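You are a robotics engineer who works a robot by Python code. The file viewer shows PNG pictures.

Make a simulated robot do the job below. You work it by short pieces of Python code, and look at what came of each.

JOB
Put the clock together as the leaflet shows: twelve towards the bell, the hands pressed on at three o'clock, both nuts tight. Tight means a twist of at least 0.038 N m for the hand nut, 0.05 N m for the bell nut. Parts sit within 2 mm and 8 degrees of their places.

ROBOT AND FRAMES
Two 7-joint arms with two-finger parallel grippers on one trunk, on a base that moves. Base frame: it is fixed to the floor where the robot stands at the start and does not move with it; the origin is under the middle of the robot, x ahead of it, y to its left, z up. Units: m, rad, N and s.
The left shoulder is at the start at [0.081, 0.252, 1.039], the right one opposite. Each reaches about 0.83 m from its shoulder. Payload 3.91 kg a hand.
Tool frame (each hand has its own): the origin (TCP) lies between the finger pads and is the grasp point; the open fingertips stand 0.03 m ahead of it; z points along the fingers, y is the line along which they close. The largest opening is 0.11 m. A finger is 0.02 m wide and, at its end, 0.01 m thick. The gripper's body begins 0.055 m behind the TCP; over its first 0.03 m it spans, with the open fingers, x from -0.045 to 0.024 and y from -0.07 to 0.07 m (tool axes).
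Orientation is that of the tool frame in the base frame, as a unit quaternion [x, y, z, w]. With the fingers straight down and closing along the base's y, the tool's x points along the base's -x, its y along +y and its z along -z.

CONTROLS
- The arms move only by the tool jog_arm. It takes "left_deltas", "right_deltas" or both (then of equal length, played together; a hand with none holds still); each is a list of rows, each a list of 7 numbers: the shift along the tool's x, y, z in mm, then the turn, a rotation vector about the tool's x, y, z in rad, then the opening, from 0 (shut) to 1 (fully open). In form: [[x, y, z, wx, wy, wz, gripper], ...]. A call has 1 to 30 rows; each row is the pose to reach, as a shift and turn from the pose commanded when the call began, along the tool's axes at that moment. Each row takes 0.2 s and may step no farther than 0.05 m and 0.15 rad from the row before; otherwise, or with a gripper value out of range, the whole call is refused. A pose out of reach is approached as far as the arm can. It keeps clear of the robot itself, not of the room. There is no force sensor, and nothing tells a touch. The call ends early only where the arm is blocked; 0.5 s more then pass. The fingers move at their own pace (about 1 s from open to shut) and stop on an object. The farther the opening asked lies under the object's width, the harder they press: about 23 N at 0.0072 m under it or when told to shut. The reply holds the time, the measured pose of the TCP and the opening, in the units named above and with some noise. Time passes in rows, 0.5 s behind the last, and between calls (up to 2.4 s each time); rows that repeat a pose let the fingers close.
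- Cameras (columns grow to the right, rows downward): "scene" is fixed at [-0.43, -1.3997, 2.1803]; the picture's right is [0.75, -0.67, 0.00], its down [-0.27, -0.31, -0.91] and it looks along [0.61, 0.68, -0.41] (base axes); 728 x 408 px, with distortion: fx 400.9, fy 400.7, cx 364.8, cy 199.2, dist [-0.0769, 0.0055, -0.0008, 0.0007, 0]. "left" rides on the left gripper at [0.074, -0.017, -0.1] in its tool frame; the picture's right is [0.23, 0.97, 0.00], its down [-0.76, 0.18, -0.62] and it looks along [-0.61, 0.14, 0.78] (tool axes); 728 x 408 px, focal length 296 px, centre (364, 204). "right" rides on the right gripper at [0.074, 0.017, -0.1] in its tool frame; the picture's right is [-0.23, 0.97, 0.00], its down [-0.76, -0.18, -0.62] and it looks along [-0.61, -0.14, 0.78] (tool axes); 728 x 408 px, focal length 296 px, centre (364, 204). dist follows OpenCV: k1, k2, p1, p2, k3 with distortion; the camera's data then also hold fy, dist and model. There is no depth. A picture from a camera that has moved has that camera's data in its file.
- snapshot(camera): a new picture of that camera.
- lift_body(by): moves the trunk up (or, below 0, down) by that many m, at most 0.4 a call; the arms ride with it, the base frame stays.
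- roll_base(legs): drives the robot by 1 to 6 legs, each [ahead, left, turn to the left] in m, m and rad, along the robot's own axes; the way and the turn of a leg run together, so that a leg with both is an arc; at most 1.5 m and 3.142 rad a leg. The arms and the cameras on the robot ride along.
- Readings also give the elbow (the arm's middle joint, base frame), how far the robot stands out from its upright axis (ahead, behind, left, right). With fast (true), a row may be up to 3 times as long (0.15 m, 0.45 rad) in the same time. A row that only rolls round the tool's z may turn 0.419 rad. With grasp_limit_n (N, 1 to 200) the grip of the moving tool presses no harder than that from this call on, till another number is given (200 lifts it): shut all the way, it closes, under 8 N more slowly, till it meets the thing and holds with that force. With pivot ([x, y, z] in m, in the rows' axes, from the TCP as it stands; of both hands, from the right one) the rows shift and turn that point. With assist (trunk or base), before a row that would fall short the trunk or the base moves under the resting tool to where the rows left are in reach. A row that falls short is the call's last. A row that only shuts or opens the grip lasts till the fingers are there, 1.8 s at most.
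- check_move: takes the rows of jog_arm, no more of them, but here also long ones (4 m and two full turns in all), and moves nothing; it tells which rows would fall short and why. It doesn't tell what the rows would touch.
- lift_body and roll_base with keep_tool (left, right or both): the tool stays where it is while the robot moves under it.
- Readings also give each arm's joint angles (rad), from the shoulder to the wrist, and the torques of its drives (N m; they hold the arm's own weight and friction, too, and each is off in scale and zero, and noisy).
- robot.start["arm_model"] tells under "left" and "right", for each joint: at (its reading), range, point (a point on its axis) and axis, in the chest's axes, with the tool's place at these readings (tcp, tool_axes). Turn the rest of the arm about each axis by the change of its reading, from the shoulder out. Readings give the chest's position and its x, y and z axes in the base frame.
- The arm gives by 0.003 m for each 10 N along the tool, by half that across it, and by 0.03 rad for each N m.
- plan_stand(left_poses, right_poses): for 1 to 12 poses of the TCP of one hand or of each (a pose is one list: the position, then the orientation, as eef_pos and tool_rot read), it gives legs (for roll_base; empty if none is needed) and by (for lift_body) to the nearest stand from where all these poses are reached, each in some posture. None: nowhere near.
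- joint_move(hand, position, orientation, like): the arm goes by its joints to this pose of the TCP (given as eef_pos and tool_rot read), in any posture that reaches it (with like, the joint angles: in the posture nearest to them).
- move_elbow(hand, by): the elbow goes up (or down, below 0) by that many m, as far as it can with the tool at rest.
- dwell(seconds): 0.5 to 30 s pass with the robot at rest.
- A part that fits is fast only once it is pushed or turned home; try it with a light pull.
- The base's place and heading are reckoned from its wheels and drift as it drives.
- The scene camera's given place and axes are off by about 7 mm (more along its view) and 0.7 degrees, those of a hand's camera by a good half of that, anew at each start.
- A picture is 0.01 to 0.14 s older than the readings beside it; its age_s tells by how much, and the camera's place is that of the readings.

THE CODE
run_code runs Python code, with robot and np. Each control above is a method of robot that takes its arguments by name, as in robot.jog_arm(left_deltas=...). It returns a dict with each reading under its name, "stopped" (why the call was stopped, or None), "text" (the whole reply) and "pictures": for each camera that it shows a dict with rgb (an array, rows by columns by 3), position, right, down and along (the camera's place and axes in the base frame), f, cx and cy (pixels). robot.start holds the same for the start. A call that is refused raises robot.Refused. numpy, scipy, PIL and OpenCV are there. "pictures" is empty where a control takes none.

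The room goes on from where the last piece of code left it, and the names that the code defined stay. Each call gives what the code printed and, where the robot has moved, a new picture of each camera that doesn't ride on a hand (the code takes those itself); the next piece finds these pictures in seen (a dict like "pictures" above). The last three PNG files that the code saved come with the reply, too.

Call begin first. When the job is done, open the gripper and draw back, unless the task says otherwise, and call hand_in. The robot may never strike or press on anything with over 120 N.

Request:
begin()

```text
The code runs in /workdir/runs/start0.
time_s: 0.0
left_eef_pos: [0.4565, 0.0934, 1.1551]
left_tool_rot: [0.0, 1.0, 0.0, -0.001]
left_gripper_width: 0.11
left_joint angles: [2.667, 0.375, -1.316, 1.496, -1.084, 2.011, -1.847]
left_joint torques: [14.46, -0.66, 6.71, -2.71, -0.02, 0.37, -0.37]
left_elbow: [0.3572, 0.35, 1.2009]
right_eef_pos: [0.346, -0.2602, 1.1808]
right_tool_rot: [0.0, 1.0, 0.001, 0.0]
right_gripper_width: 0.1099
right_joint angles: [0.511, 2.409, 0.764, 1.887, 2.571, -1.728, 0.784]
right_joint torques: [6.68, 6.04, 2.88, -5.25, 0.05, -0.02, 0.03]
right_elbow: [0.1238, -0.4606, 1.3008]
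trunk travel left (down, up): [-0.3, 0.214]
robot x, y, heading: [-0.0006, -0.0012, -0.001]
stands out: [0.502, 0.316, 0.42, 0.54]
chest position: [0.0636, -0.0002, 1.0486]
chest axes: [[0.8328, 0.0, -0.5536], [0.0, 1.0, 0.0], [0.5536, 0.0, 0.8328]]
at 0 s; pictures: scene
```

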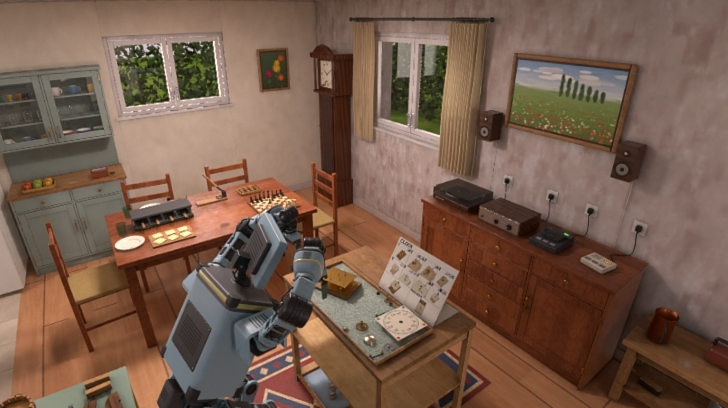

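```python
import json
from PIL import Image
print(robot.start.keys())
print(robot.start['arm_model'])
for c in ['left','right','scene']:
    r=robot.snapshot(camera=c)
    p=r['pictures'][c]
    print({k:v for k,v in p.items() if k!='rgb'})
    im=Image.fromarray(p['rgb'])
    if c=='scene':
        im=im.crop((280,220,500,400)).resize((1320,1080),Image.LANCZOS)
    else:
        im=im.resize((1456,816),Image.LANCZOS)
    im.save(f'{c}.png')
print(r['text'])
```

```text
dict_keys(['stopped', 'text', 'time_s', 'left_eef_pos', 'left_tool_rot', 'left_gripper_width', 'left_joint angles', 'left_joint torques', 'left_elbow', 'right_eef_pos', 'right_tool_rot', 'right_gripper_width', 'right_joint angles', 'right_joint torques', 'right_elbow', 'trunk travel left (down, up)', 'robot x, y, heading', 'stands out', 'chest position', 'chest axes', 'pictures', 'arm_model'])
{'left': {'at': [2.66721, 0.37507, -1.31668, 1.49592, -1.08385, 2.00992, -1.84691], 'range': [[-1.15192, 2.96706], [-0.40143, 2.56563], [-2.56563, 2.56563], [0.03491, 2.51327], [-2.86234, 2.86234], [-2.00713, 2.00713], [-3.00197, 3.00197]], 'point': [[0.02, 0.182, 0.0], [0.02, 0.252, 0.0], [0.0624, 0.2886, 0.0826], [0.1596, 0.3469, 0.2884], [0.1695, 0.2743, 0.3604], [0.1633, 0.0924, 0.463], [0.1938, 0.0924, 0.4172]], 'axis': [[0.0, -1.0, 0.0], [-0.8896, 0.0, 0.4568], [-0.425, -0.3663, -0.8277], [0.9031, -0.234, -0.3602], [0.0297, 0.8706, -0.491], [0.8013, 0.2729, 0.5324], [-0.5535, 0.0003, 0.8328]], 'slides': [False, False, False, False, False, False, False], 'tcp': [0.2685, 0.0924, 0.3048], 'tool_axes': [[-0.8328, -0.0003, -0.5535], [-0.0001, 1.0, -0.0004], [0.5535, -0.0003, -0.8328]]}, 'right': {'at': [0.51103, 2.40908, 0.76445, 1.8874, 2.57052, -1.72718, 0.78365], 'range': [[-1.15192, 2.96706], [-0.40143, 2.56563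], [-2.56563, 2.56563], [0.03491, 2.51327], [-2.86234, 2.86234], [-2.00713, 2.00713], [-3.00197, 3.00197]], 'point': [[0.02, -0.182, 0.0], [0.02, -0.252, 0.0], [-0.0163, -0.3188, 0.0647], [-0.0889, -0.4591, 0.2385], [-0.0467, -0.4048, 0.3149], [0.0569, -0.2592, 0.423], [0.0874, -0.2592, 0.3772]], 'axis': [[0.0, -1.0, 0.0], [-0.8722, 0.0, -0.4891], [-0.3636, -0.6687, 0.6485], [-0.8398, 0.5366, 0.0824], [0.4963, 0.6973, 0.5172], [0.5876, -0.7084, 0.3911], [0.554, -0.0001, -0.8325]], 'slides': [False, False, False, False, False, False, False], 'tcp': [0.1622, -0.2592, 0.2648], 'tool_axes': [[-0.8325, 0.0, -0.554], [0.0001, 1.0, -0.0001], [0.554, -0.0001, -0.8325]]}}
{'position': array([0.3836, 0.075 , 1.2547]), 'right': array([-2.284e-01,  9.736e-01, -8.000e-04]), 'down': array([0.761 , 0.1791, 0.6235]), 'along': array([ 0.6071,  0.1417, -0.7818]), 'f': 296.2, 'cx': 364.0, 'cy': 204.0, 'age_s': 0.026}
{'position': array([ 0.2725, -0.2416,  1.2808]), 'right': array([ 2.256e-01,  9.742e-01, -8.000e-04]), 'down': array([ 0.7619, -0.1759,  0.6234]), 'along': array([ 0.6071, -0.1412, -0.7819]), 'f': 296.2, 'cx': 364.0, 'cy': 204.0, 'age_s': 0.028}
{'position': array([-0.43  , -1.3997,  2.1803]), 'right': array([ 0.7465, -0.6654,  0.    ]), 'down': array([-0.2741, -0.3075, -0.9112]), 'along': array([ 0.6063,  0.6802, -0.4119]), 'f': 400.9, 'cx': 364.8, 'cy': 199.2, 'fy': 400.7, 'dist': array([-0.0769,  0.0055, -0.0008,  0.0007,  0.    ]), 'model': 'radial', 'age_s': 0.087}
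taken
at 0 s; pictures: left.png, right.png, scene.png
```

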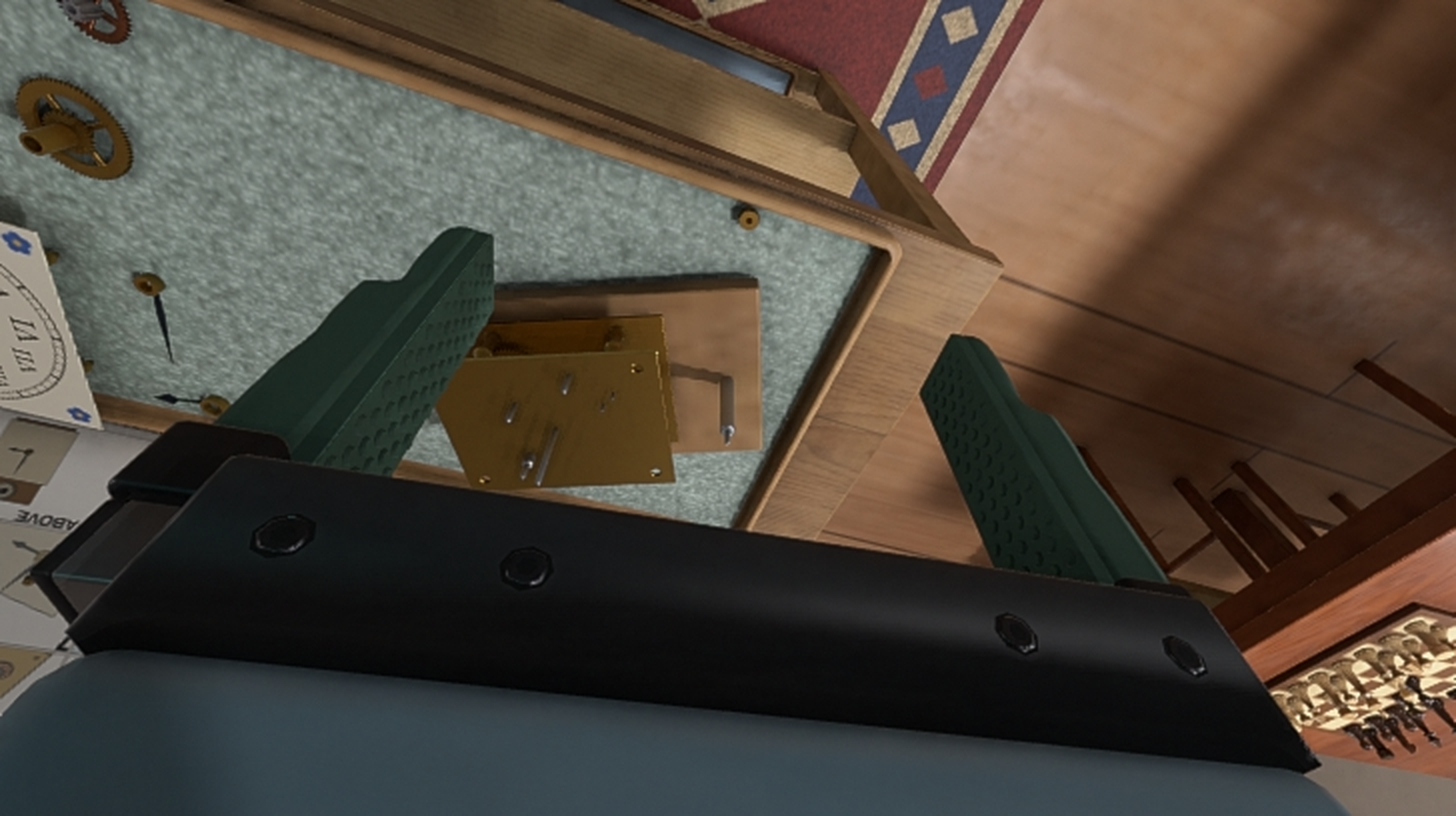

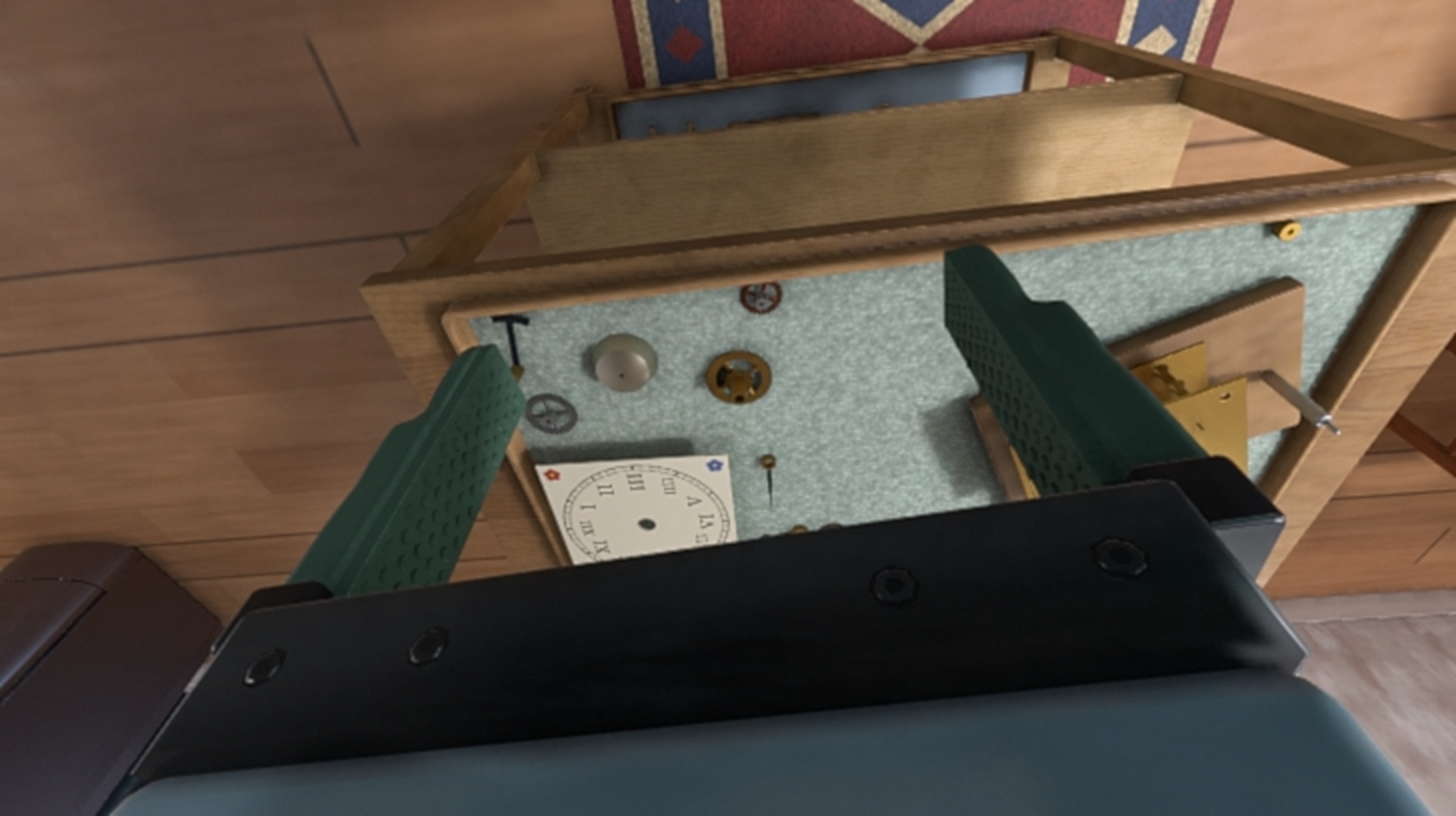

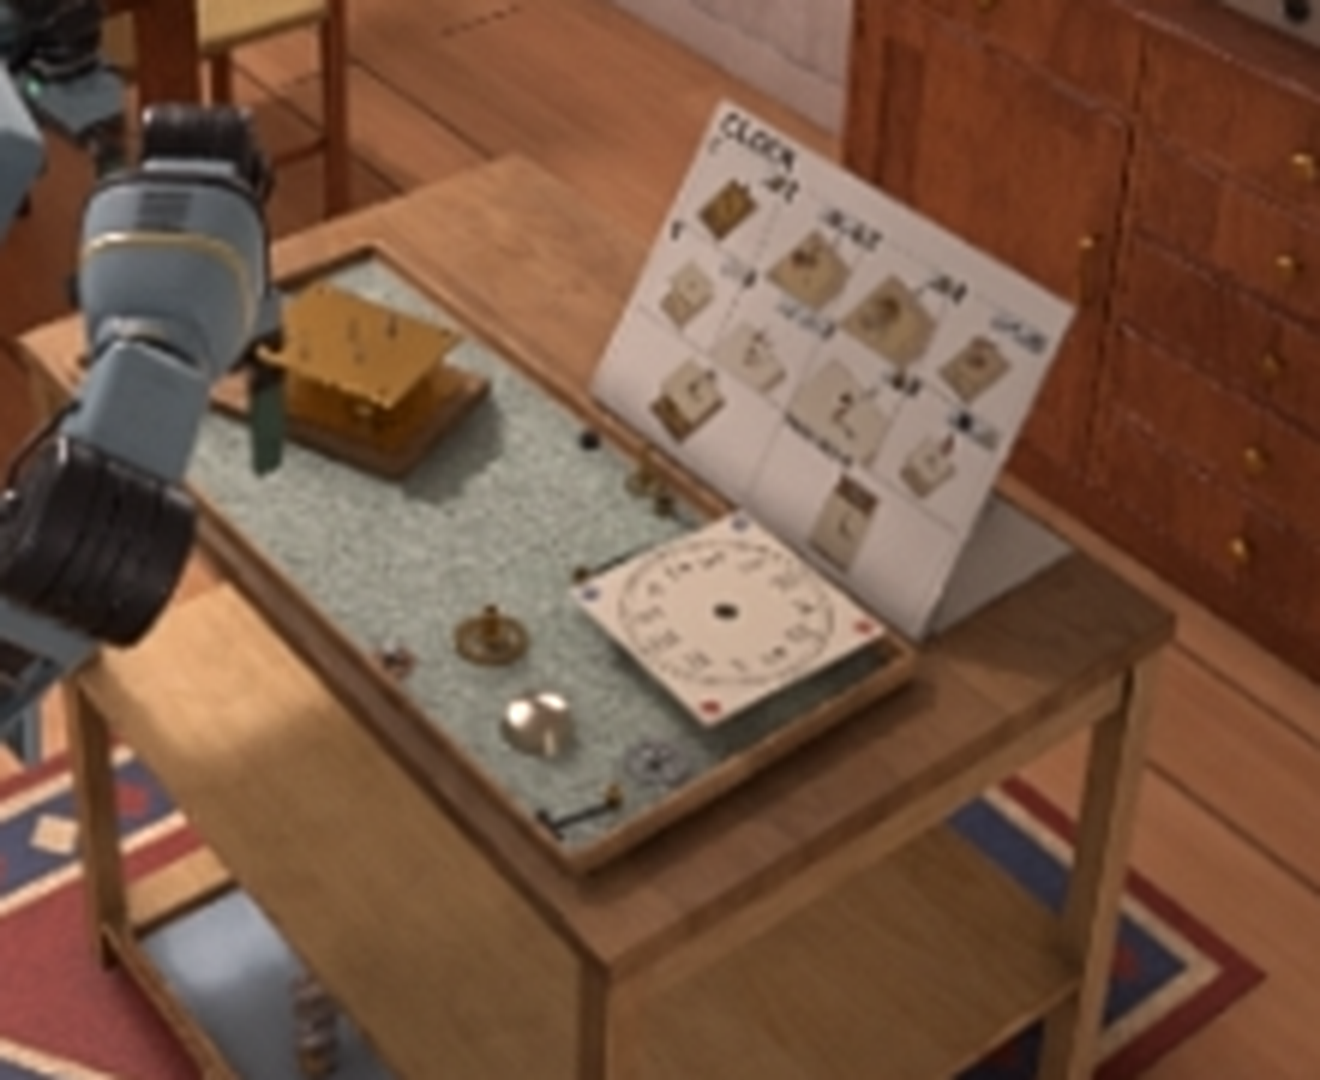

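```python
import time, cv2
from scipy.spatial.transform import Rotation as Rot
np.set_printoptions(precision=4,suppress=True,linewidth=160)
S={'last':robot.start}
def upd(r):
    if 'left_eef_pos' in r: S['last']=r
    return r
def snap(c):
    r=robot.snapshot(camera=c); return r['pictures'][c]
def ray(p,u,v):
    x=(u-p['cx'])/p['f']; y=(v-p['cy'])/p.get('fy',p['f'])
    if 'dist' in p:
        K=np.array([[p['f'],0,p['cx']],[0,p['fy'],p['cy']],[0,0,1]])
        x,y=cv2.undistortPoints(np.array([[[u,v]]],float),K,np.array(p['dist']))[0,0]
    d=p['along']+x*p['right']+y*p['down']; return p['position'],d/np.linalg.norm(d)
def onz(p,u,v,z):
    o,d=ray(p,u,v); return o+d*(z-o[2])/d[2]
def proj(p,X):
    X=np.atleast_2d(X)-p['position']; z=X@p['along']
    return np.stack([p['cx']+p['f']*(X@p['right'])/z,p['cy']+p['f']*(X@p['down'])/z],-1)
def tri(obs):
    A=np.zeros((3,3));b=np.zeros(3);rs=[]
    for p,u,v in obs:
        o,d=ray(p,u,v);M=np.eye(3)-np.outer(d,d);A+=M;b+=M@o;rs.append((o,M))
    X=np.linalg.solve(A,b);return X,np.array([np.linalg.norm(M@(X-o)) for o,M in rs])
L0=snap('left');R0=snap('right');SC=snap('scene')
r=robot.snapshot(camera='left');print(r.keys())
print('nut',tri([(L0,749/2,217/2),(R0,1287/2,230/2)]))
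print('hand hub',tri([(L0,148/2,284/2),(R0,768/2,461/2)]))
print('bell post',tri([(L0,728/2,437/2),(R0,1337/2,431/2)]))
print('plate hole',tri([(L0,637/2,369/2),(R0,1224/2,397/2)]))
print('dial flower',tri([(L0,17/2,241/2),(R0,714/2,464/2),(SC,280+590/6,220+594/6)]))
print('table corner',tri([(R0,362/2,287/2),(SC,280+603/6,220+970/6)]))
```

```text
dict_keys(['stopped', 'text', 'taken', 'pictures'])
nut (array([0.5292, 0.1225, 0.8559]), array([0.0021, 0.0021]))
hand hub (array([ 0.6759, -0.2949,  0.8572]), array([0.0004, 0.0004]))
bell post (array([0.6548, 0.1371, 0.9431]), array([0.0031, 0.0031]))
plate hole (array([0.6267, 0.0666, 0.9192]), array([0.0014, 0.0014]))
dial flower (array([ 0.6245, -0.3326,  0.8911]), array([0.0108, 0.0096, 0.0184]))
table corner (array([ 0.4069, -0.5764,  0.8397]), array([0.0166, 0.0166]))
at 0 s; pictures: none, as the robot has not moved
```

```python
def sc(u,v,z): return onz(SC,280+u/6,220+v/6,z)
for n,(u,v) in dict(lfl=(590,395),lfr=(925,635),tc1=(603,970),tc2=(1175,620),tc3=(515,155),tc4=(15,340),tr1=(575,865),tr2=(915,660),tr3=(372,250)).items(): print(n,sc(u,v,0.84))
for z in [1.0,1.05,1.1]: print(z,sc(725,102,z),sc(1075,305,z))
for n,(u,v,z) in dict(bell=(623,362,.86),hourwheel=(738,378,.855),redwheel=(761,296,.855),grey=(551,413,.855),ham=(517,372,.855),hamhead=(511,319,.855),dial=(647,523,.88),tc=(362,287,.84),trayc=(446,308,.86)).items(): print(n,onz(R0,u/2,v/2,z))

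CMD={}
def meas(h,r=None):
    r=r or S['last']; return np.array(r[h+'_eef_pos'],float),Rot.from_quat(r[h+'_tool_rot'])
def sync(h):
    CMD[h]=list(meas(h))
GR={'left':1.0,'right':1.0}
sync('left');sync('right')
def Rdown(yaw_deg=0,tilt_deg=0):
    # yaw about base z; tilt>0 swings the fingers toward tool -x (away from the camera side)
    return Rot.from_euler('z',yaw_deg,degrees=True)*Rot.from_quat([0,1,0,0])*Rot.from_euler('y',-tilt_deg,degrees=True)
def rows_for(h,wps,step=0.04,astep=0.13):
    p0,R0_=CMD[h]; rows=[]; p,R=p0,R0_
    for (q,Q,g) in wps:
        q=np.array(q,float); rv=(R.inv()*Q).as_rotvec()
        n=max(1,int(np.ceil(np.linalg.norm(q-p)/step-1e-9)),int(np.ceil(np.linalg.norm(rv)/astep-1e-9)))
        for i in range(1,n+1):
            pi=p+(q-p)*i/n; Ri=R*Rot.from_rotvec(rv*i/n)
            rows.append((pi,Ri,g))
        p,R=q,Q
    return rows
def todelta(h,rows):
    p0,R0_=CMD[h]
    return [[*map(float,R0_.inv().apply(p-p0)*1000),*map(float,(R0_.inv()*R).as_rotvec()),float(g)] for p,R,g in rows]
def play(h,rows,verbose=True,**kw):
    r=None
    for i in range(0,len(rows),30):
        ch=rows[i:i+30]
        r=upd(robot.jog_arm(**{h+'_deltas':todelta(h,ch)},**kw))
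        CMD[h]=[ch[-1][0],ch[-1][1]]; GR[h]=ch[-1][2]
        if r['stopped'] or 'short' in r['text']:
            print('!! STOP',r['stopped'],r['text']); sync(h); return r
    if verbose: rep(h)
    return r
def rep(h):
    p,R=meas(h); print(h,'pos',p,'err mm',(p-CMD[h][0])*1000,'rot err',(R*CMD[h][1].inv()).as_rotvec(),'w',S['last'][h+'_gripper_width'],'q',S['last'][h+'_joint angles'])
def go(h,p=None,R=None,g=None,step=0.04,astep=0.13,verbose=True,**kw):
    p=CMD[h][0] if p is None else p; R=CMD[h][1] if R is None else R; g=GR[h] if g is None else g
    return play(h,rows_for(h,[(p,R,g)],step,astep),verbose,**kw)
def chk(h,wps):
    rows=[(np.array(p,float),R,GR[h]) for p,R in wps]
    return robot.check_move(**{h+'_deltas':todelta(h,rows)})['text']
def show(p,name,scale=2,box=None,rot=True):
    im=Image.fromarray(p['rgb'])
    if box: im=im.crop(box)
    im=im.resize((int(im.width*scale),int(im.height*scale)),Image.LANCZOS)
    if rot: im=im.rotate(180)
    im.save(name+'.png')
print(Rdown(0,40).as_matrix())
print(chk('right',[([0.65,-0.26,1.12],Rdown(0,45))]))
```

```text
lfl [ 0.8275 -0.1008  0.84  ]
lfr [ 0.8077 -0.5118  0.84  ]
tc1 [ 0.3876 -0.5782  0.84  ]
tc2 [ 0.9707 -0.6379  0.84  ]
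tc3 [1.0608 0.2629 0.84  ]
tc4 [0.4765 0.324  0.84  ]
tr1 [ 0.4369 -0.4978  0.84  ]
tr2 [ 0.7796 -0.5249  0.84  ]
tr3 [0.8295 0.2205 0.84  ]
1.0 [1.1049 0.0017 1.    ] [ 1.0738 -0.4423  1.    ]
1.05 [ 1.0398 -0.0577  1.05  ] [ 1.0101 -0.4829  1.05  ]
1.1 [ 0.9748 -0.117   1.1   ] [ 0.9464 -0.5234  1.1   ]
bell [ 0.53   -0.3938  0.86  ]
hourwheel [ 0.5721 -0.3022  0.855 ]
redwheel [ 0.4976 -0.267   0.855 ]
grey [ 0.572  -0.4795  0.855 ]
ham [ 0.5221 -0.4897  0.855 ]
hamhead [ 0.472 -0.471  0.855]
dial [ 0.7117 -0.4288  0.88  ]
tc [ 0.4239 -0.5846  0.84  ]
trayc [ 0.4486 -0.5146  0.86  ]
[[-0.766   0.      0.6428]
 [ 0.      1.      0.    ]
 [-0.6428  0.     -0.766 ]]
every row is in reach
at 0 s; pictures: scene
```

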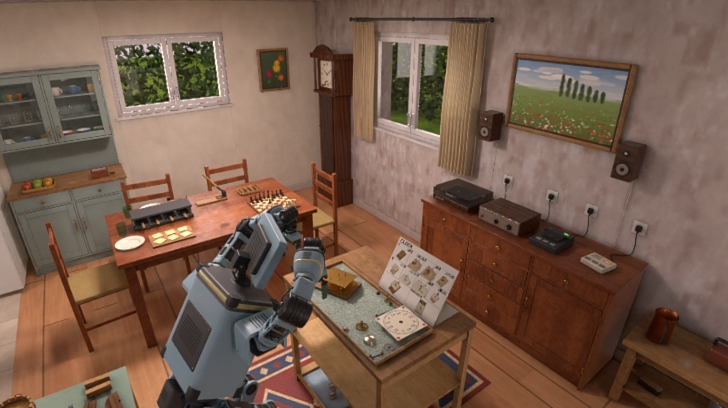

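```python
go('right',[0.70,-0.30,1.13],Rdown(0,42))
P1=snap('right');show(P1,'a')
```

```text
right pos [ 0.7015 -0.3003  1.1289] err mm [ 1.5 -0.3 -1.1] rot err [-0.0056  0.0047 -0.0022] w 0.1099 q [-0.232, 2.512, 1.009, 1.29, 1.756, -1.058, 0.602]
at 2 s; pictures: scene, a.png
```

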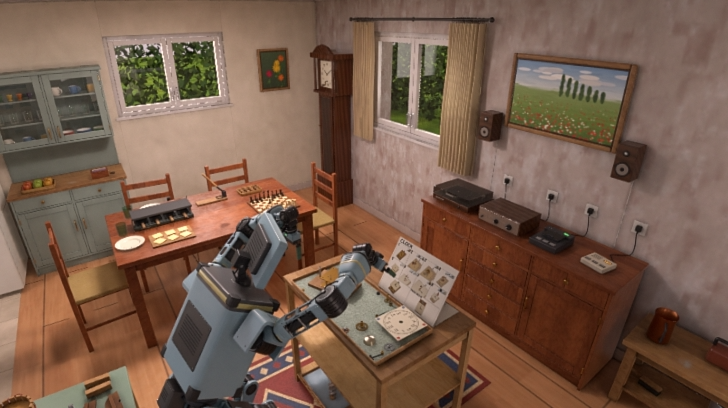

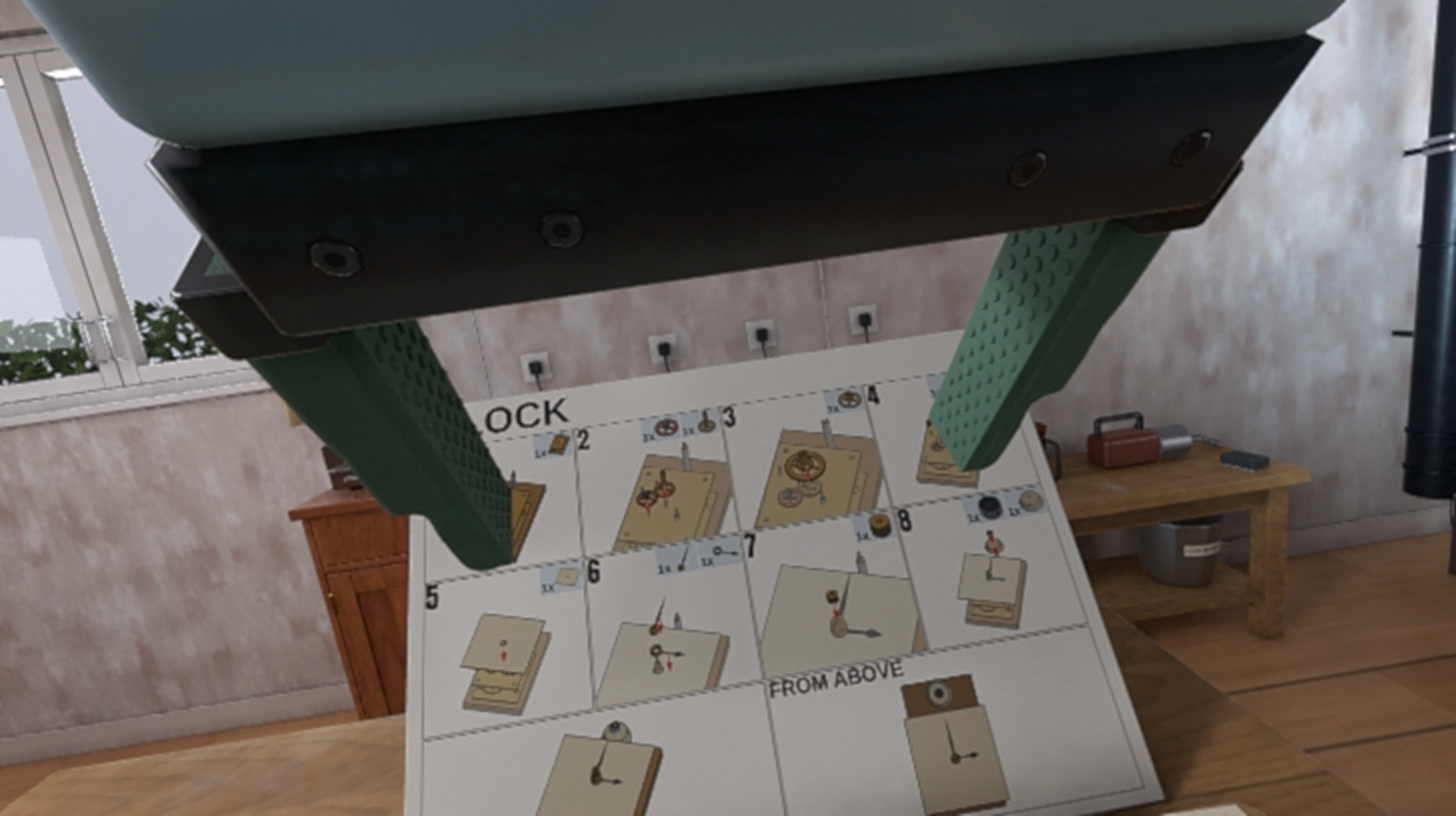

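```python
go('right',[0.78,-0.22,1.10],Rdown(0,35))
P2=snap('right');show(P2,'a')
```

```text
!! STOP None time_s: 3.8
left_eef_pos: [0.4563, 0.0935, 1.1552]
left_tool_rot: [0.0, 1.0, 0.0, -0.001]
left_gripper_width: 0.11
left_joint angles: [2.667, 0.375, -1.318, 1.497, -1.084, 2.009, -1.847]
left_joint torques: [14.7, -0.98, 6.37, -2.76, 0.06, 0.38, -0.31]
left_elbow: [0.3572, 0.35, 1.2009]
right_eef_pos: [0.7261, -0.2738, 1.1211]
right_tool_rot: [-0.001, 0.94, 0.0, 0.34]
right_gripper_width: 0.1099
right_joint angles: [-0.541, 2.559, 1.501, 1.14, 1.463, -1.297, 0.579]
right_joint torques: [19.67, 1.63, 5.15, -1.02, -0.25, 0.58, 0.09]
right_elbow: [0.3471, -0.4104, 1.165]
right hand out of reach, approached as far as the arm can: row 2 (row 2: joint 2 at its end (1 is at the shoulder); short by 0.041 m and 0.035 rad)
right joints allow a turn about the tool's z of: [2.443, -3.491]
trunk travel left (down, up): [-0.3, 0.214]
robot x, y, heading: [-0.0006, -0.0012, -0.001]
stands out: [0.753, 0.316, 0.42, 0.478]
chest position: [0.0638, 0.0006, 1.051]
chest axes: [[0.8331, -0.0001, -0.5531], [0.0, 1.0, -0.0001], [0.5531, 0.0001, 0.8331]]
at 4 s; pictures: scene, a.png
```

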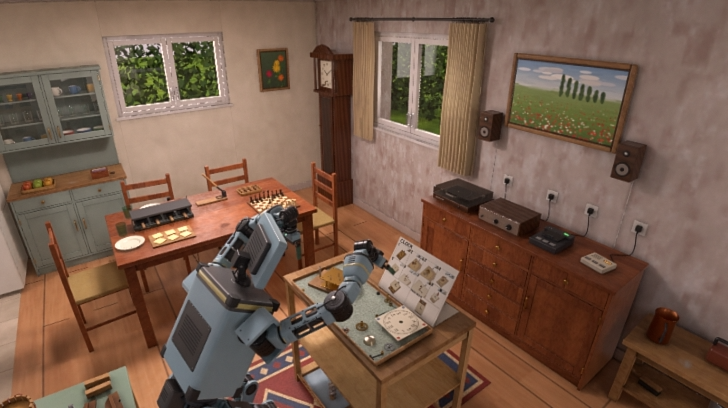

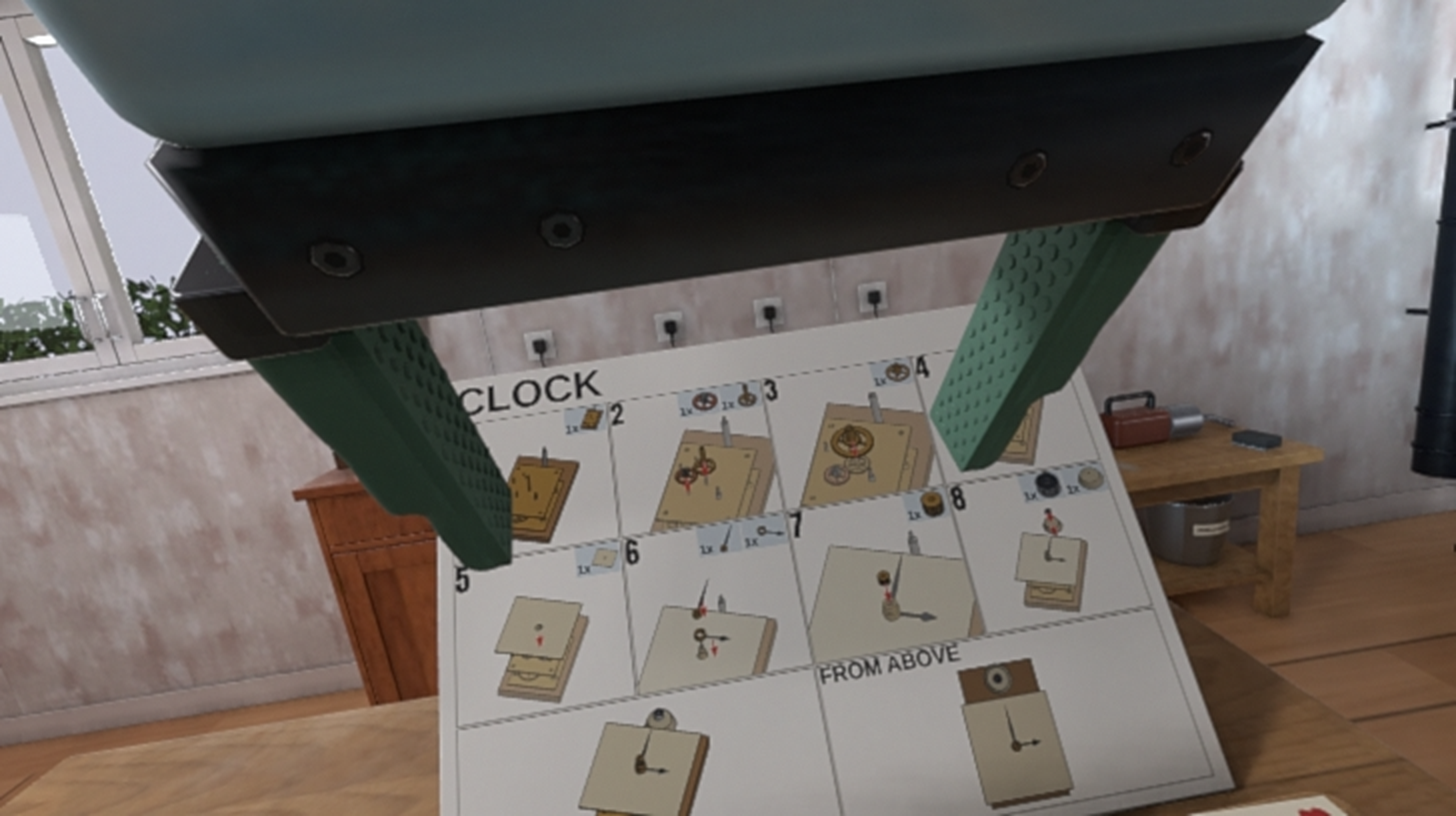

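```python
from scipy.optimize import least_squares
AM=robot.start['arm_model']
def fk(h,q,st=None,full=False):
    st=st or S['last']; m=AM[h]
    C=np.array(st['chest axes']).T; c=np.array(st['chest position'])
    R=np.eye(3);t=np.zeros(3);pts=[]
    for i in range(7):
        a=np.array(m['axis'][i]);a=a/np.linalg.norm(a);p=np.array(m['point'][i])
        pts.append(c+C@(R@p+t))
        Ri=Rot.from_rotvec(a*(q[i]-m['at'][i])).as_matrix()
        t=R@(p-Ri@p)+t;R=R@Ri
    pos=c+C@(R@np.array(m['tcp'])+t); Rt=C@R@np.array(m['tool_axes']).T
    if full: return pos,Rot.from_matrix(Rt),np.array(pts)
    return pos,Rot.from_matrix(Rt)
for h in ['left','right']:
    p,R,pts=fk(h,S['last'][h+'_joint angles'],full=True);print(p,R.as_quat(),meas(h)[0],pts)
def ik(h,p,R,q0,st=None,wm=0.02):
    rg=np.array(AM[h]['range']);mid=rg.mean(1);half=(rg[:,1]-rg[:,0])/2
    def f(q):
        a,B=fk(h,q,st); return np.r_[(a-p)*10,(B*R.inv()).as_rotvec()*2,wm*((q-mid)/half)**3]
    s=least_squares(f,np.clip(q0,rg[:,0]+1e-3,rg[:,1]-1e-3),bounds=(rg[:,0],rg[:,1]),max_nfev=60)
    return s.x,np.linalg.norm(s.fun[:6]),np.minimum(s.x-rg[:,0],rg[:,1]-s.x)
def postures(h,p,R,n=20,st=None):
    rg=np.array(AM[h]['range']);out=[];rs=np.random.RandomState(0)
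    for i in range(n):
        q,e,m=ik(h,np.array(p),R,rs.uniform(rg[:,0],rg[:,1]),st)
        if e<0.01 and not any(np.abs(q-o[0]).max()<0.3 for o in out): out.append((q,m.min(),fk(h,q,st,True)[2][3]))
    return sorted(out,key=lambda o:-o[1])
for nm,(a,b) in dict(n2=((584,440),(617,414)),n5=((432,597),(462,578)),n8=((905,520),(958,498)),corner=((1163,799),(1235,787)),n3=((730,417),(770,391))).items():
    print(nm,tri([(P1,728-a[0]/2,408-a[1]/2),(P2,728-b[0]/2,408-b[1]/2)]))
t=time.time()
for p,R in [([0.8,-0.22,1.08],Rdown(0,35)),([0.63,-0.1,0.93],Rdown(0,0)),([0.55,-0.35,0.88],Rdown(0,0))]:
    print(p)
    for o in postures('right',p,R): print('  ',o)
print(time.time()-t)
```

```text
[0.4561 0.0929 1.1558] [0.     1.     0.0002 0.0002] [0.4563 0.0935 1.1552] [[0.0805 0.1826 1.0399]
 [0.0805 0.2526 1.0399]
 [0.1615 0.2892 1.0853]
 [0.3563 0.3475 1.2029]
 [0.4044 0.2748 1.2572]
 [0.456  0.0927 1.3458]
 [0.456  0.0928 1.2908]]
[ 0.7261 -0.2732  1.1202] [-0.0002  0.9405 -0.0006  0.3399] [ 0.7261 -0.2738  1.1211] [[ 0.0805 -0.1814  1.04  ]
 [ 0.0805 -0.2514  1.04  ]
 [ 0.1557 -0.3064  1.0758]
 [ 0.3472 -0.4095  1.1645]
 [ 0.4391 -0.3831  1.2022]
 [ 0.6045 -0.273   1.2663]
 [ 0.6397 -0.273   1.224 ]]
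n2 (array([ 1.0269, -0.2359,  1.068 ]), array([0.0013, 0.0013]))
n5 (array([ 0.9734, -0.1259,  0.9928]), array([0.0011, 0.0011]))
n8 (array([ 0.9425, -0.4445,  0.9901]), array([0.0015, 0.0015]))
corner (array([ 0.832 , -0.5328,  0.842 ]), array([0.0015, 0.0015]))
n3 (array([ 1.0172, -0.3463,  1.0672]), array([0.0017, 0.0017]))
[0.8, -0.22, 1.08]
   (array([ 2.389 ,  0.0771, -1.0169,  0.308 ,  0.9677, -1.3582,  0.189 ]), np.float64(0.2731303150518782), array([ 0.4016, -0.2515,  1.1321]))
   (array([ 2.3396,  0.0255, -0.5295,  0.3066,  0.4948, -1.4093,  0.1301]), np.float64(0.27172501767988394), array([ 0.4032, -0.2447,  1.126 ]))
   (array([ 2.4547,  0.1014, -1.4886,  0.3138, -1.7165,  1.2892, -2.9213]), np.float64(0.08068865165762773), array([ 0.3991, -0.2553,  1.1404]))
   (array([ 2.4653, -0.2159,  1.5612,  0.3484,  1.6221,  1.2714,  3.002 ]), np.float64(1.816324868286756e-13), array([ 0.3962, -0.2094,  1.1409]))
[0.63, -0.1, 0.93]
   (array([ 2.3509,  0.2636, -1.6646,  1.1104, -1.384 ,  1.6159, -2.2992]), np.float64(0.3912549165476804), array([ 0.4039, -0.3092,  1.1007]))
   (array([ 2.3221,  0.2656, -1.6103,  1.111 ,  1.7122, -1.645 ,  0.8474]), np.float64(0.3620901785842263), array([ 0.4052, -0.3097,  1.0929]))
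[0.55, -0.35, 0.88]
   (array([ 2.2339,  0.988 , -1.5888,  1.6406, -1.5251,  1.6139, -2.4883]), np.float64(0.393231549111265), array([ 0.2881, -0.5127,  1.0555]))
   (array([ 2.2099,  0.9882, -1.556 ,  1.6409,  1.6043, -1.6276,  0.6539]), np.float64(0.379492644225061), array([ 0.2884, -0.5127,  1.0515]))
   (array([-0.4784,  2.2406,  0.9334,  1.6407,  1.8689, -1.3331,  0.6046]), np.float64(0.3250226950349626), array([ 0.2863, -0.4973,  1.1337]))
   (array([-0.4777,  2.2411,  0.9327,  1.6402, -1.2721,  1.3329, -2.5372]), np.float64(0.3245366826408871), array([ 0.2864, -0.4972,  1.1339]))
   (array([ 2.7216, -0.4014,  2.301 ,  1.6401,  1.0286,  1.1145,  2.227 ]), np.float64(5.551115123125783e-17), array([ 0.3573, -0.1419,  1.1916]))
14.167505264282227
at 4 s; pictures: none, as the robot has not moved
```

```python
print(chk('left',[([0.37,0.12,1.13],Rdown(0,-25))]))
go('left',[0.37,0.12,1.13],Rdown(0,-25))
P3=snap('left');show(P3,'a')
```

```text
every row is in reach
left pos [0.3705 0.1201 1.1312] err mm [0.5 0.1 1.2] rot err [-0.0035 -0.0031  0.0028] w 0.11 q [2.621, 0.499, -1.358, 1.674, -0.625, 2.007, -1.648]
at 5 s; pictures: scene, a.png
```

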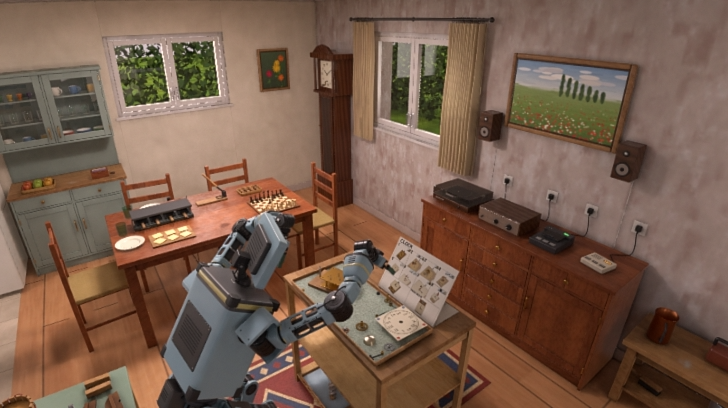

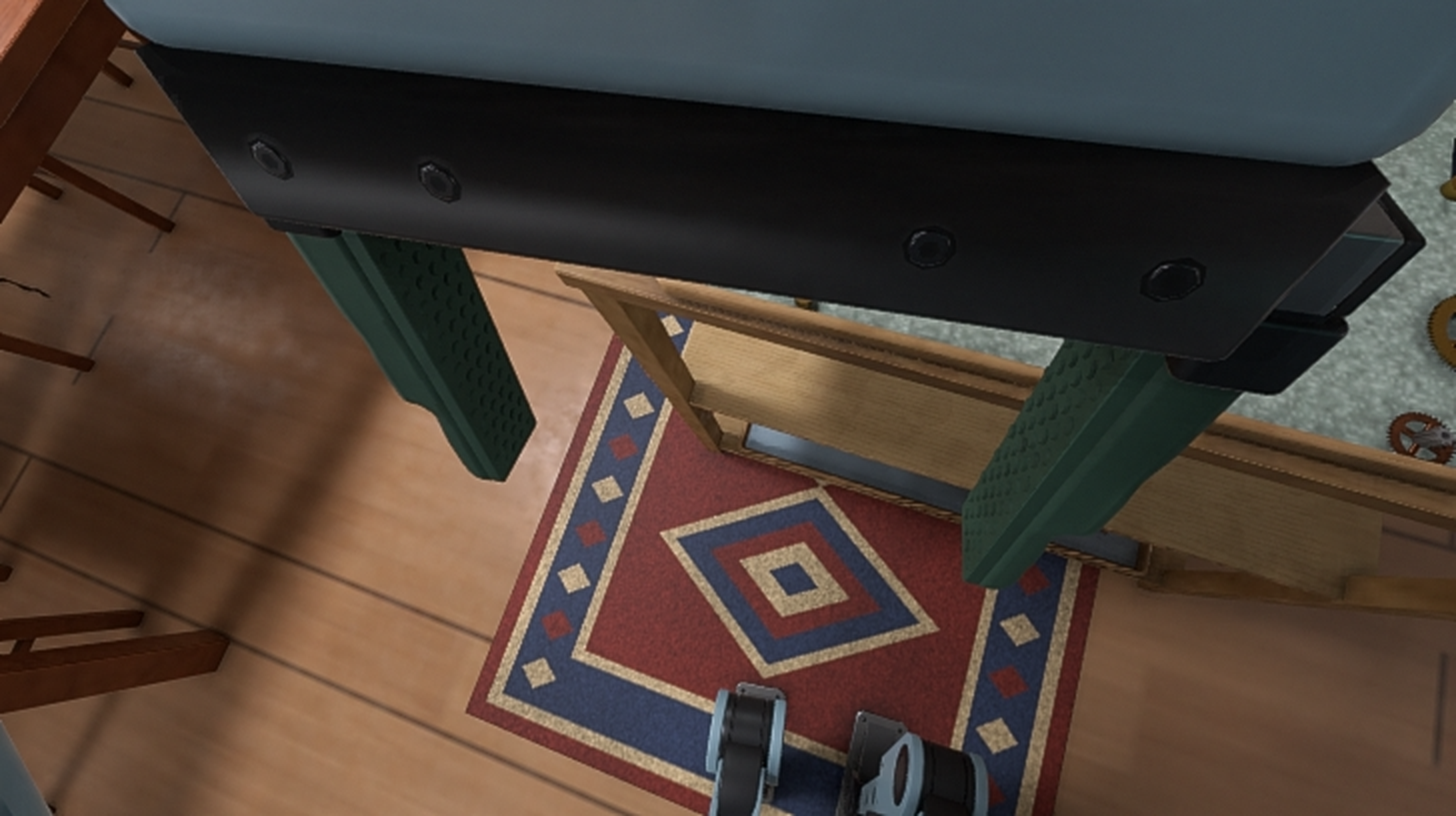

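```python
def rr(u,v,s=2): return (728-u/s,408-v/s)
for n,(u,v,z) in dict(foot=(760,685,0.03),foot2=(880,715,0.03),knee=(910,735,0.4),leg=(720,450,0),leg2=(1145,590,0),corner=(555,265,0.84)).items(): print(n,onz(P3,*rr(u,v),z))
print(S['last']['text'])
show(seen['scene'],'b',5,(140,180,420,408),False)
```

```text
foot [0.1062 0.1078 0.03  ]
foot2 [ 0.106  -0.1184  0.03  ]
knee [ 0.1641 -0.0913  0.4   ]
leg [0.5392 0.2828 0.    ]
leg2 [ 0.4303 -0.5763  0.    ]
corner [0.5296 0.3229 0.84  ]
time_s: 5.0
left_eef_pos: [0.3705, 0.1201, 1.1312]
left_tool_rot: [-0.001, 0.977, -0.002, -0.215]
left_gripper_width: 0.11
left_joint angles: [2.621, 0.499, -1.358, 1.674, -0.625, 2.007, -1.648]
left_joint torques: [13.34, -1.97, 6.66, -3.24, 0.48, 0.5, -0.38]
left_elbow: [0.3524, 0.3848, 1.1822]
right_eef_pos: [0.7263, -0.2739, 1.1207]
right_tool_rot: [-0.001, 0.94, 0.0, 0.341]
right_gripper_width: 0.1099
right_joint angles: [-0.541, 2.559, 1.499, 1.141, 1.464, -1.295, 0.579]
right_joint torques: [19.39, 2.44, 5.5, -1.44, -0.29, 0.47, 0.05]
right_elbow: [0.3497, -0.4073, 1.1628]
left joints allow a turn about the tool's z of: [1.222, -4.887]
trunk travel left (down, up): [-0.3, 0.214]
robot x, y, heading: [-0.0006, -0.0012, -0.001]
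stands out: [0.753, 0.316, 0.456, 0.479]
chest position: [0.0641, 0.0007, 1.0508]
chest axes: [[0.8329, -0.0001, -0.5534], [0.0, 1.0, -0.0001], [0.5534, 0.0001, 0.8329]]
at 5 s; pictures: b.png
```

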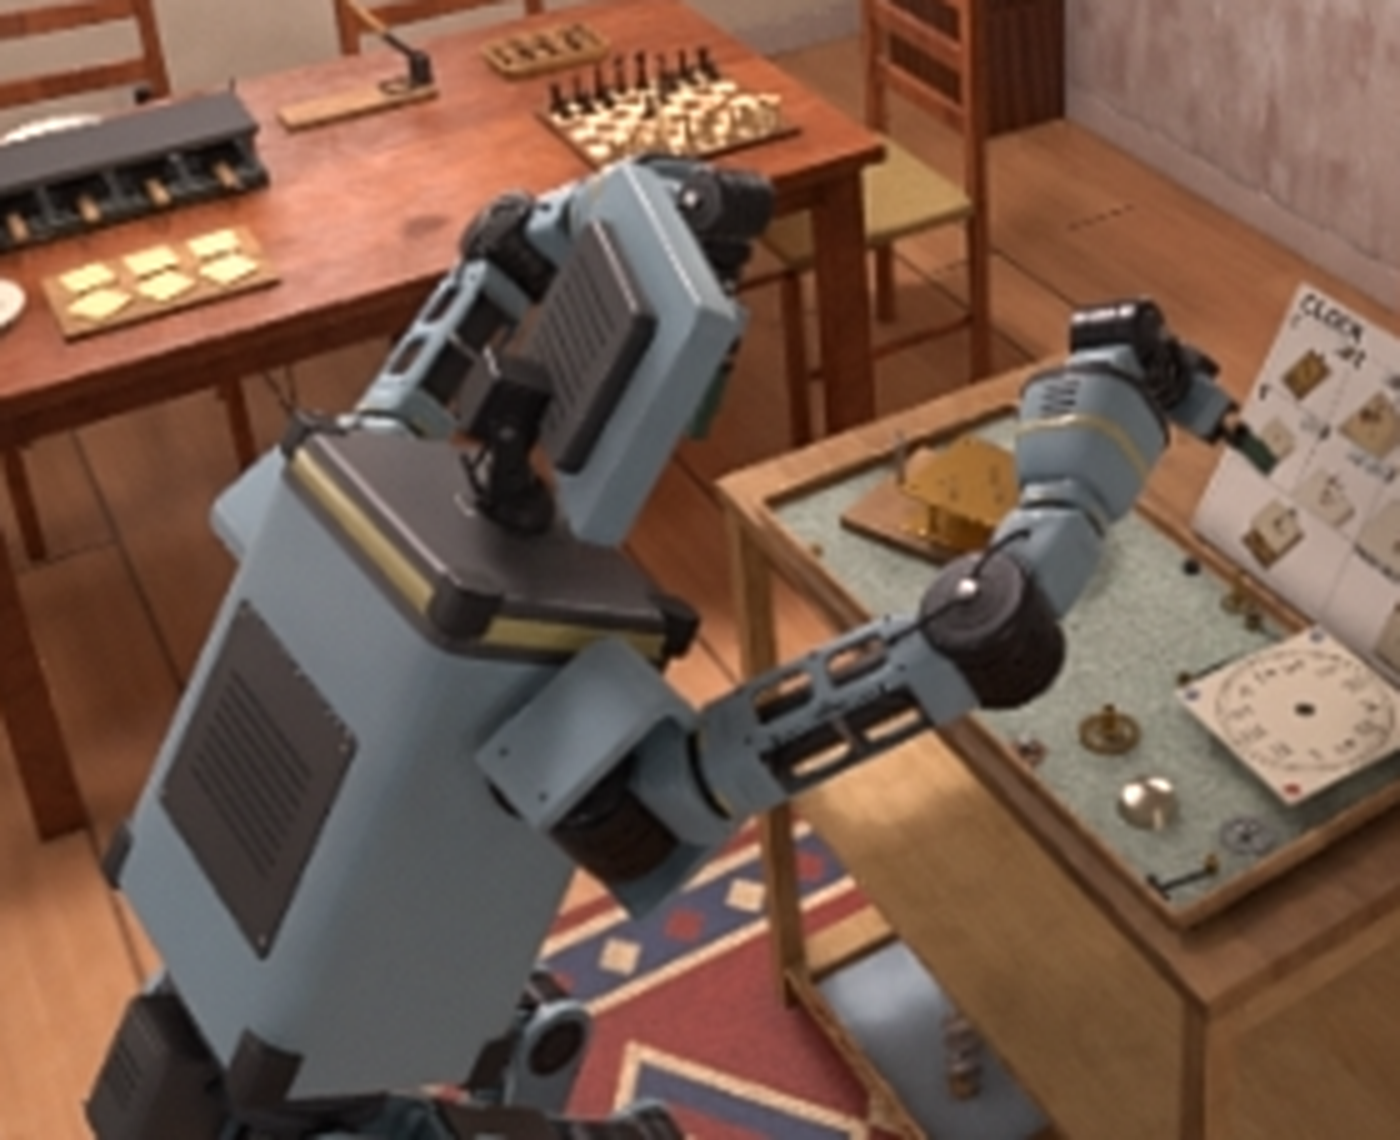

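```python
go('right',[0.52,-0.28,1.13],Rdown(0,20))
go('left',[0.42,0.16,1.13],Rdown(0,0))
r=upd(robot.roll_base(legs=[[0.17,-0.10,0]]));print(r['text']);sync('left');sync('right')
```

```text
right pos [ 0.519  -0.2773  1.1283] err mm [-1.   2.7 -1.7] rot err [-0.0025 -0.0026 -0.0086] w 0.1099 q [-0.333, 2.265, 1.534, 1.733, 1.789, -1.735, 0.876]
left pos [0.421  0.158  1.1289] err mm [ 1.  -2.  -1.1] rot err [ 0.002 -0.    -0.   ] w 0.11 q [2.679, 0.62, -1.347, 1.775, -1.009, 1.965, -1.82]
time_s: 9.8
left_eef_pos: [0.5893, 0.0595, 1.1295]
left_tool_rot: [-0.002, 1.0, 0.0, 0.0]
left_gripper_width: 0.11
left_joint angles: [2.679, 0.62, -1.346, 1.778, -1.011, 1.962, -1.819]
left_joint torques: [12.48, -2.93, 6.52, -3.4, 0.08, 0.48, -0.29]
left_elbow: [0.4924, 0.3222, 1.1891]
right_eef_pos: [0.6906, -0.3759, 1.1266]
right_tool_rot: [0.002, 0.985, -0.002, 0.172]
right_gripper_width: 0.1099
right_joint angles: [-0.335, 2.265, 1.532, 1.731, 1.791, -1.735, 0.874]
right_joint torques: [13.5, 4.3, 5.57, -2.7, -0.17, 0.18, 0.01]
right_elbow: [0.4412, -0.589, 1.1807]
trunk travel left (down, up): [-0.3, 0.215]
robot x, y, heading: [0.1724, -0.099, 0.005]
stands out: [0.543, 0.315, 0.492, 0.558]
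chest position: [0.2335, -0.0992, 1.0484]
chest axes: [[0.8322, 0.0027, -0.5544], [-0.003, 1.0, 0.0004], [0.5544, 0.0014, 0.8323]]
at 10 s; pictures: scene
```

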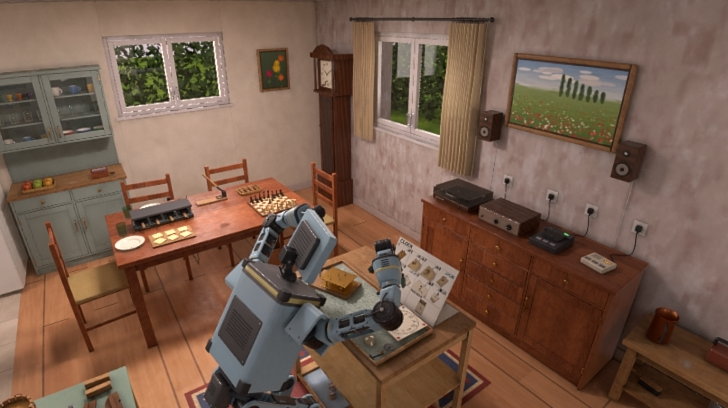

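```python
p=np.array([0.66,-0.38,1.15]);R=Rdown(0,15)
q,e,m=ik('right',p,R,np.array([2.4,0.9,-1.55,1.64,1.6,-1.63,0.65]));print(q,e,m,fk('right',q,full=True)[2][3])
try:
    r=upd(robot.joint_move(hand='right',position=p.tolist(),orientation=R.as_quat().tolist(),like=q.tolist()));print(r['text']);sync('right')
except robot.Refused as ex: print('refused',ex)
```

```text
[ 2.7107  0.8664 -1.3824  1.7038  1.8265 -1.9461  0.9069] 0.00027214523162518984 [0.2564 1.2678 1.1832 0.8095 1.0358 0.061  2.0951] [ 0.4513 -0.585   1.1668]
refused it found no way there; nothing moved
at 10 s; pictures: scene
```

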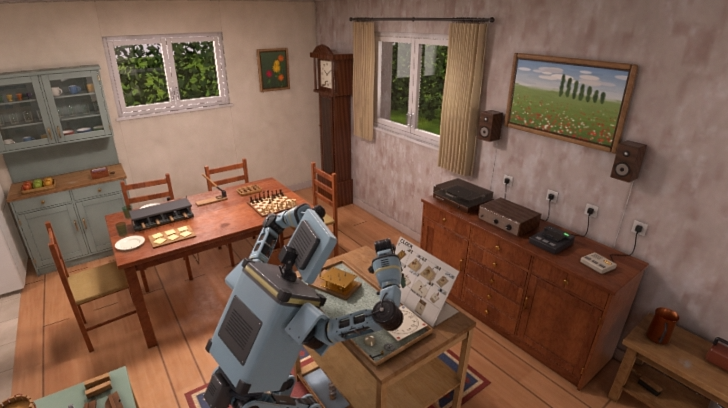

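```python
for q in ([0.9,1.57,0.35,1.75,1.7,-1.75,0.9],[0.9,1.57,0.5,1.9,1.7,-1.75,0.9],[0.9,1.57,0.2,1.9,1.7,-1.75,0.9],[2.3,1.4,-1.1,1.9,1.7,-1.75,0.9]):
    p,R,pts=fk('right',q,full=True);print(q,p,R.as_matrix()[:,2],R.as_matrix()[:,0],pts[3])
```

```text
[0.9, 1.57, 0.35, 1.75, 1.7, -1.75, 0.9] [ 0.6024 -0.6399  1.0753] [ 0.4438  0.0954 -0.891 ] [-0.7135  0.6393 -0.2869] [ 0.2757 -0.6839  1.0553]
[0.9, 1.57, 0.5, 1.9, 1.7, -1.75, 0.9] [ 0.5861 -0.6001  1.1204] [ 0.564   0.0651 -0.8232] [-0.7223  0.522  -0.4536] [ 0.2726 -0.6839  1.0586]
[0.9, 1.57, 0.2, 1.9, 1.7, -1.75, 0.9] [ 0.5959 -0.6     1.0178] [ 0.2955  0.0644 -0.9532] [-0.8244  0.5214 -0.2204] [ 0.2782 -0.6838  1.0515]
[2.3, 1.4, -1.1, 1.9, 1.7, -1.75, 0.9] [ 0.633  -0.5381  1.0579] [ 0.375   0.1063 -0.9209] [-0.8738  0.3725 -0.3127] [ 0.3321 -0.6743  1.0623]
at 10 s; pictures: none, as the robot has not moved
```

```python
p,R=fk('right',[0.9,1.57,0.5,1.9,1.7,-1.75,0.9])
def jm(h,p,R,like=None):
    try:
        kw={} if like is None else {'like':list(map(float,like))}
        r=upd(robot.joint_move(hand=h,position=list(map(float,p)),orientation=R.as_quat().tolist(),**kw));sync(h)
        if r['stopped']: print(r['text'])
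        rep(h);return r
    except robot.Refused as ex: print('refused',ex)
jm('right',p,R,[0.0,1.65,1.4,1.9,1.7,-1.75,0.9])
jm('right',p,R,[2.4,1.5,-1.0,1.9,1.7,-1.75,0.9])
```

```text
right pos [ 0.5874 -0.6014  1.1214] err mm [0. 0. 0.] rot err [0. 0. 0.] w 0.1099 q [1.279, 1.852, -0.101, 1.897, 1.897, -1.456, 0.834]
right pos [ 0.5876 -0.6014  1.1213] err mm [0. 0. 0.] rot err [0. 0. 0.] w 0.1099 q [1.279, 1.852, -0.099, 1.897, 1.897, -1.456, 0.834]
at 14 s; pictures: scene
```

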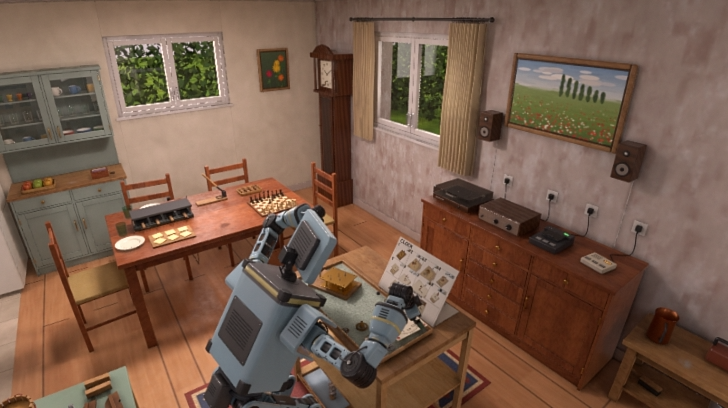

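```python
p=np.array([0.66,-0.44,1.10]);R=Rdown(0,20)
q,e,m=ik('right',p,R,np.array([2.4,0.9,-1.55,1.64,1.6,-1.63,0.65]));print(q,e,m,fk('right',q,full=True)[2][3])
jm('right',p,R,q)
```

```text
[ 2.5531  1.0812 -1.2909  1.8658  1.6865 -1.8698  0.8078] 0.00023574056244641343 [0.4139 1.4826 1.2747 0.6474 1.1758 0.1373 2.1942] [ 0.4169 -0.6308  1.1138]
right pos [ 0.6599 -0.4407  1.0997] err mm [0. 0. 0.] rot err [0. 0. 0.] w 0.1099 q [2.498, 1.07, -1.213, 1.862, 1.667, -1.902, 0.81]
at 17 s; pictures: scene
```

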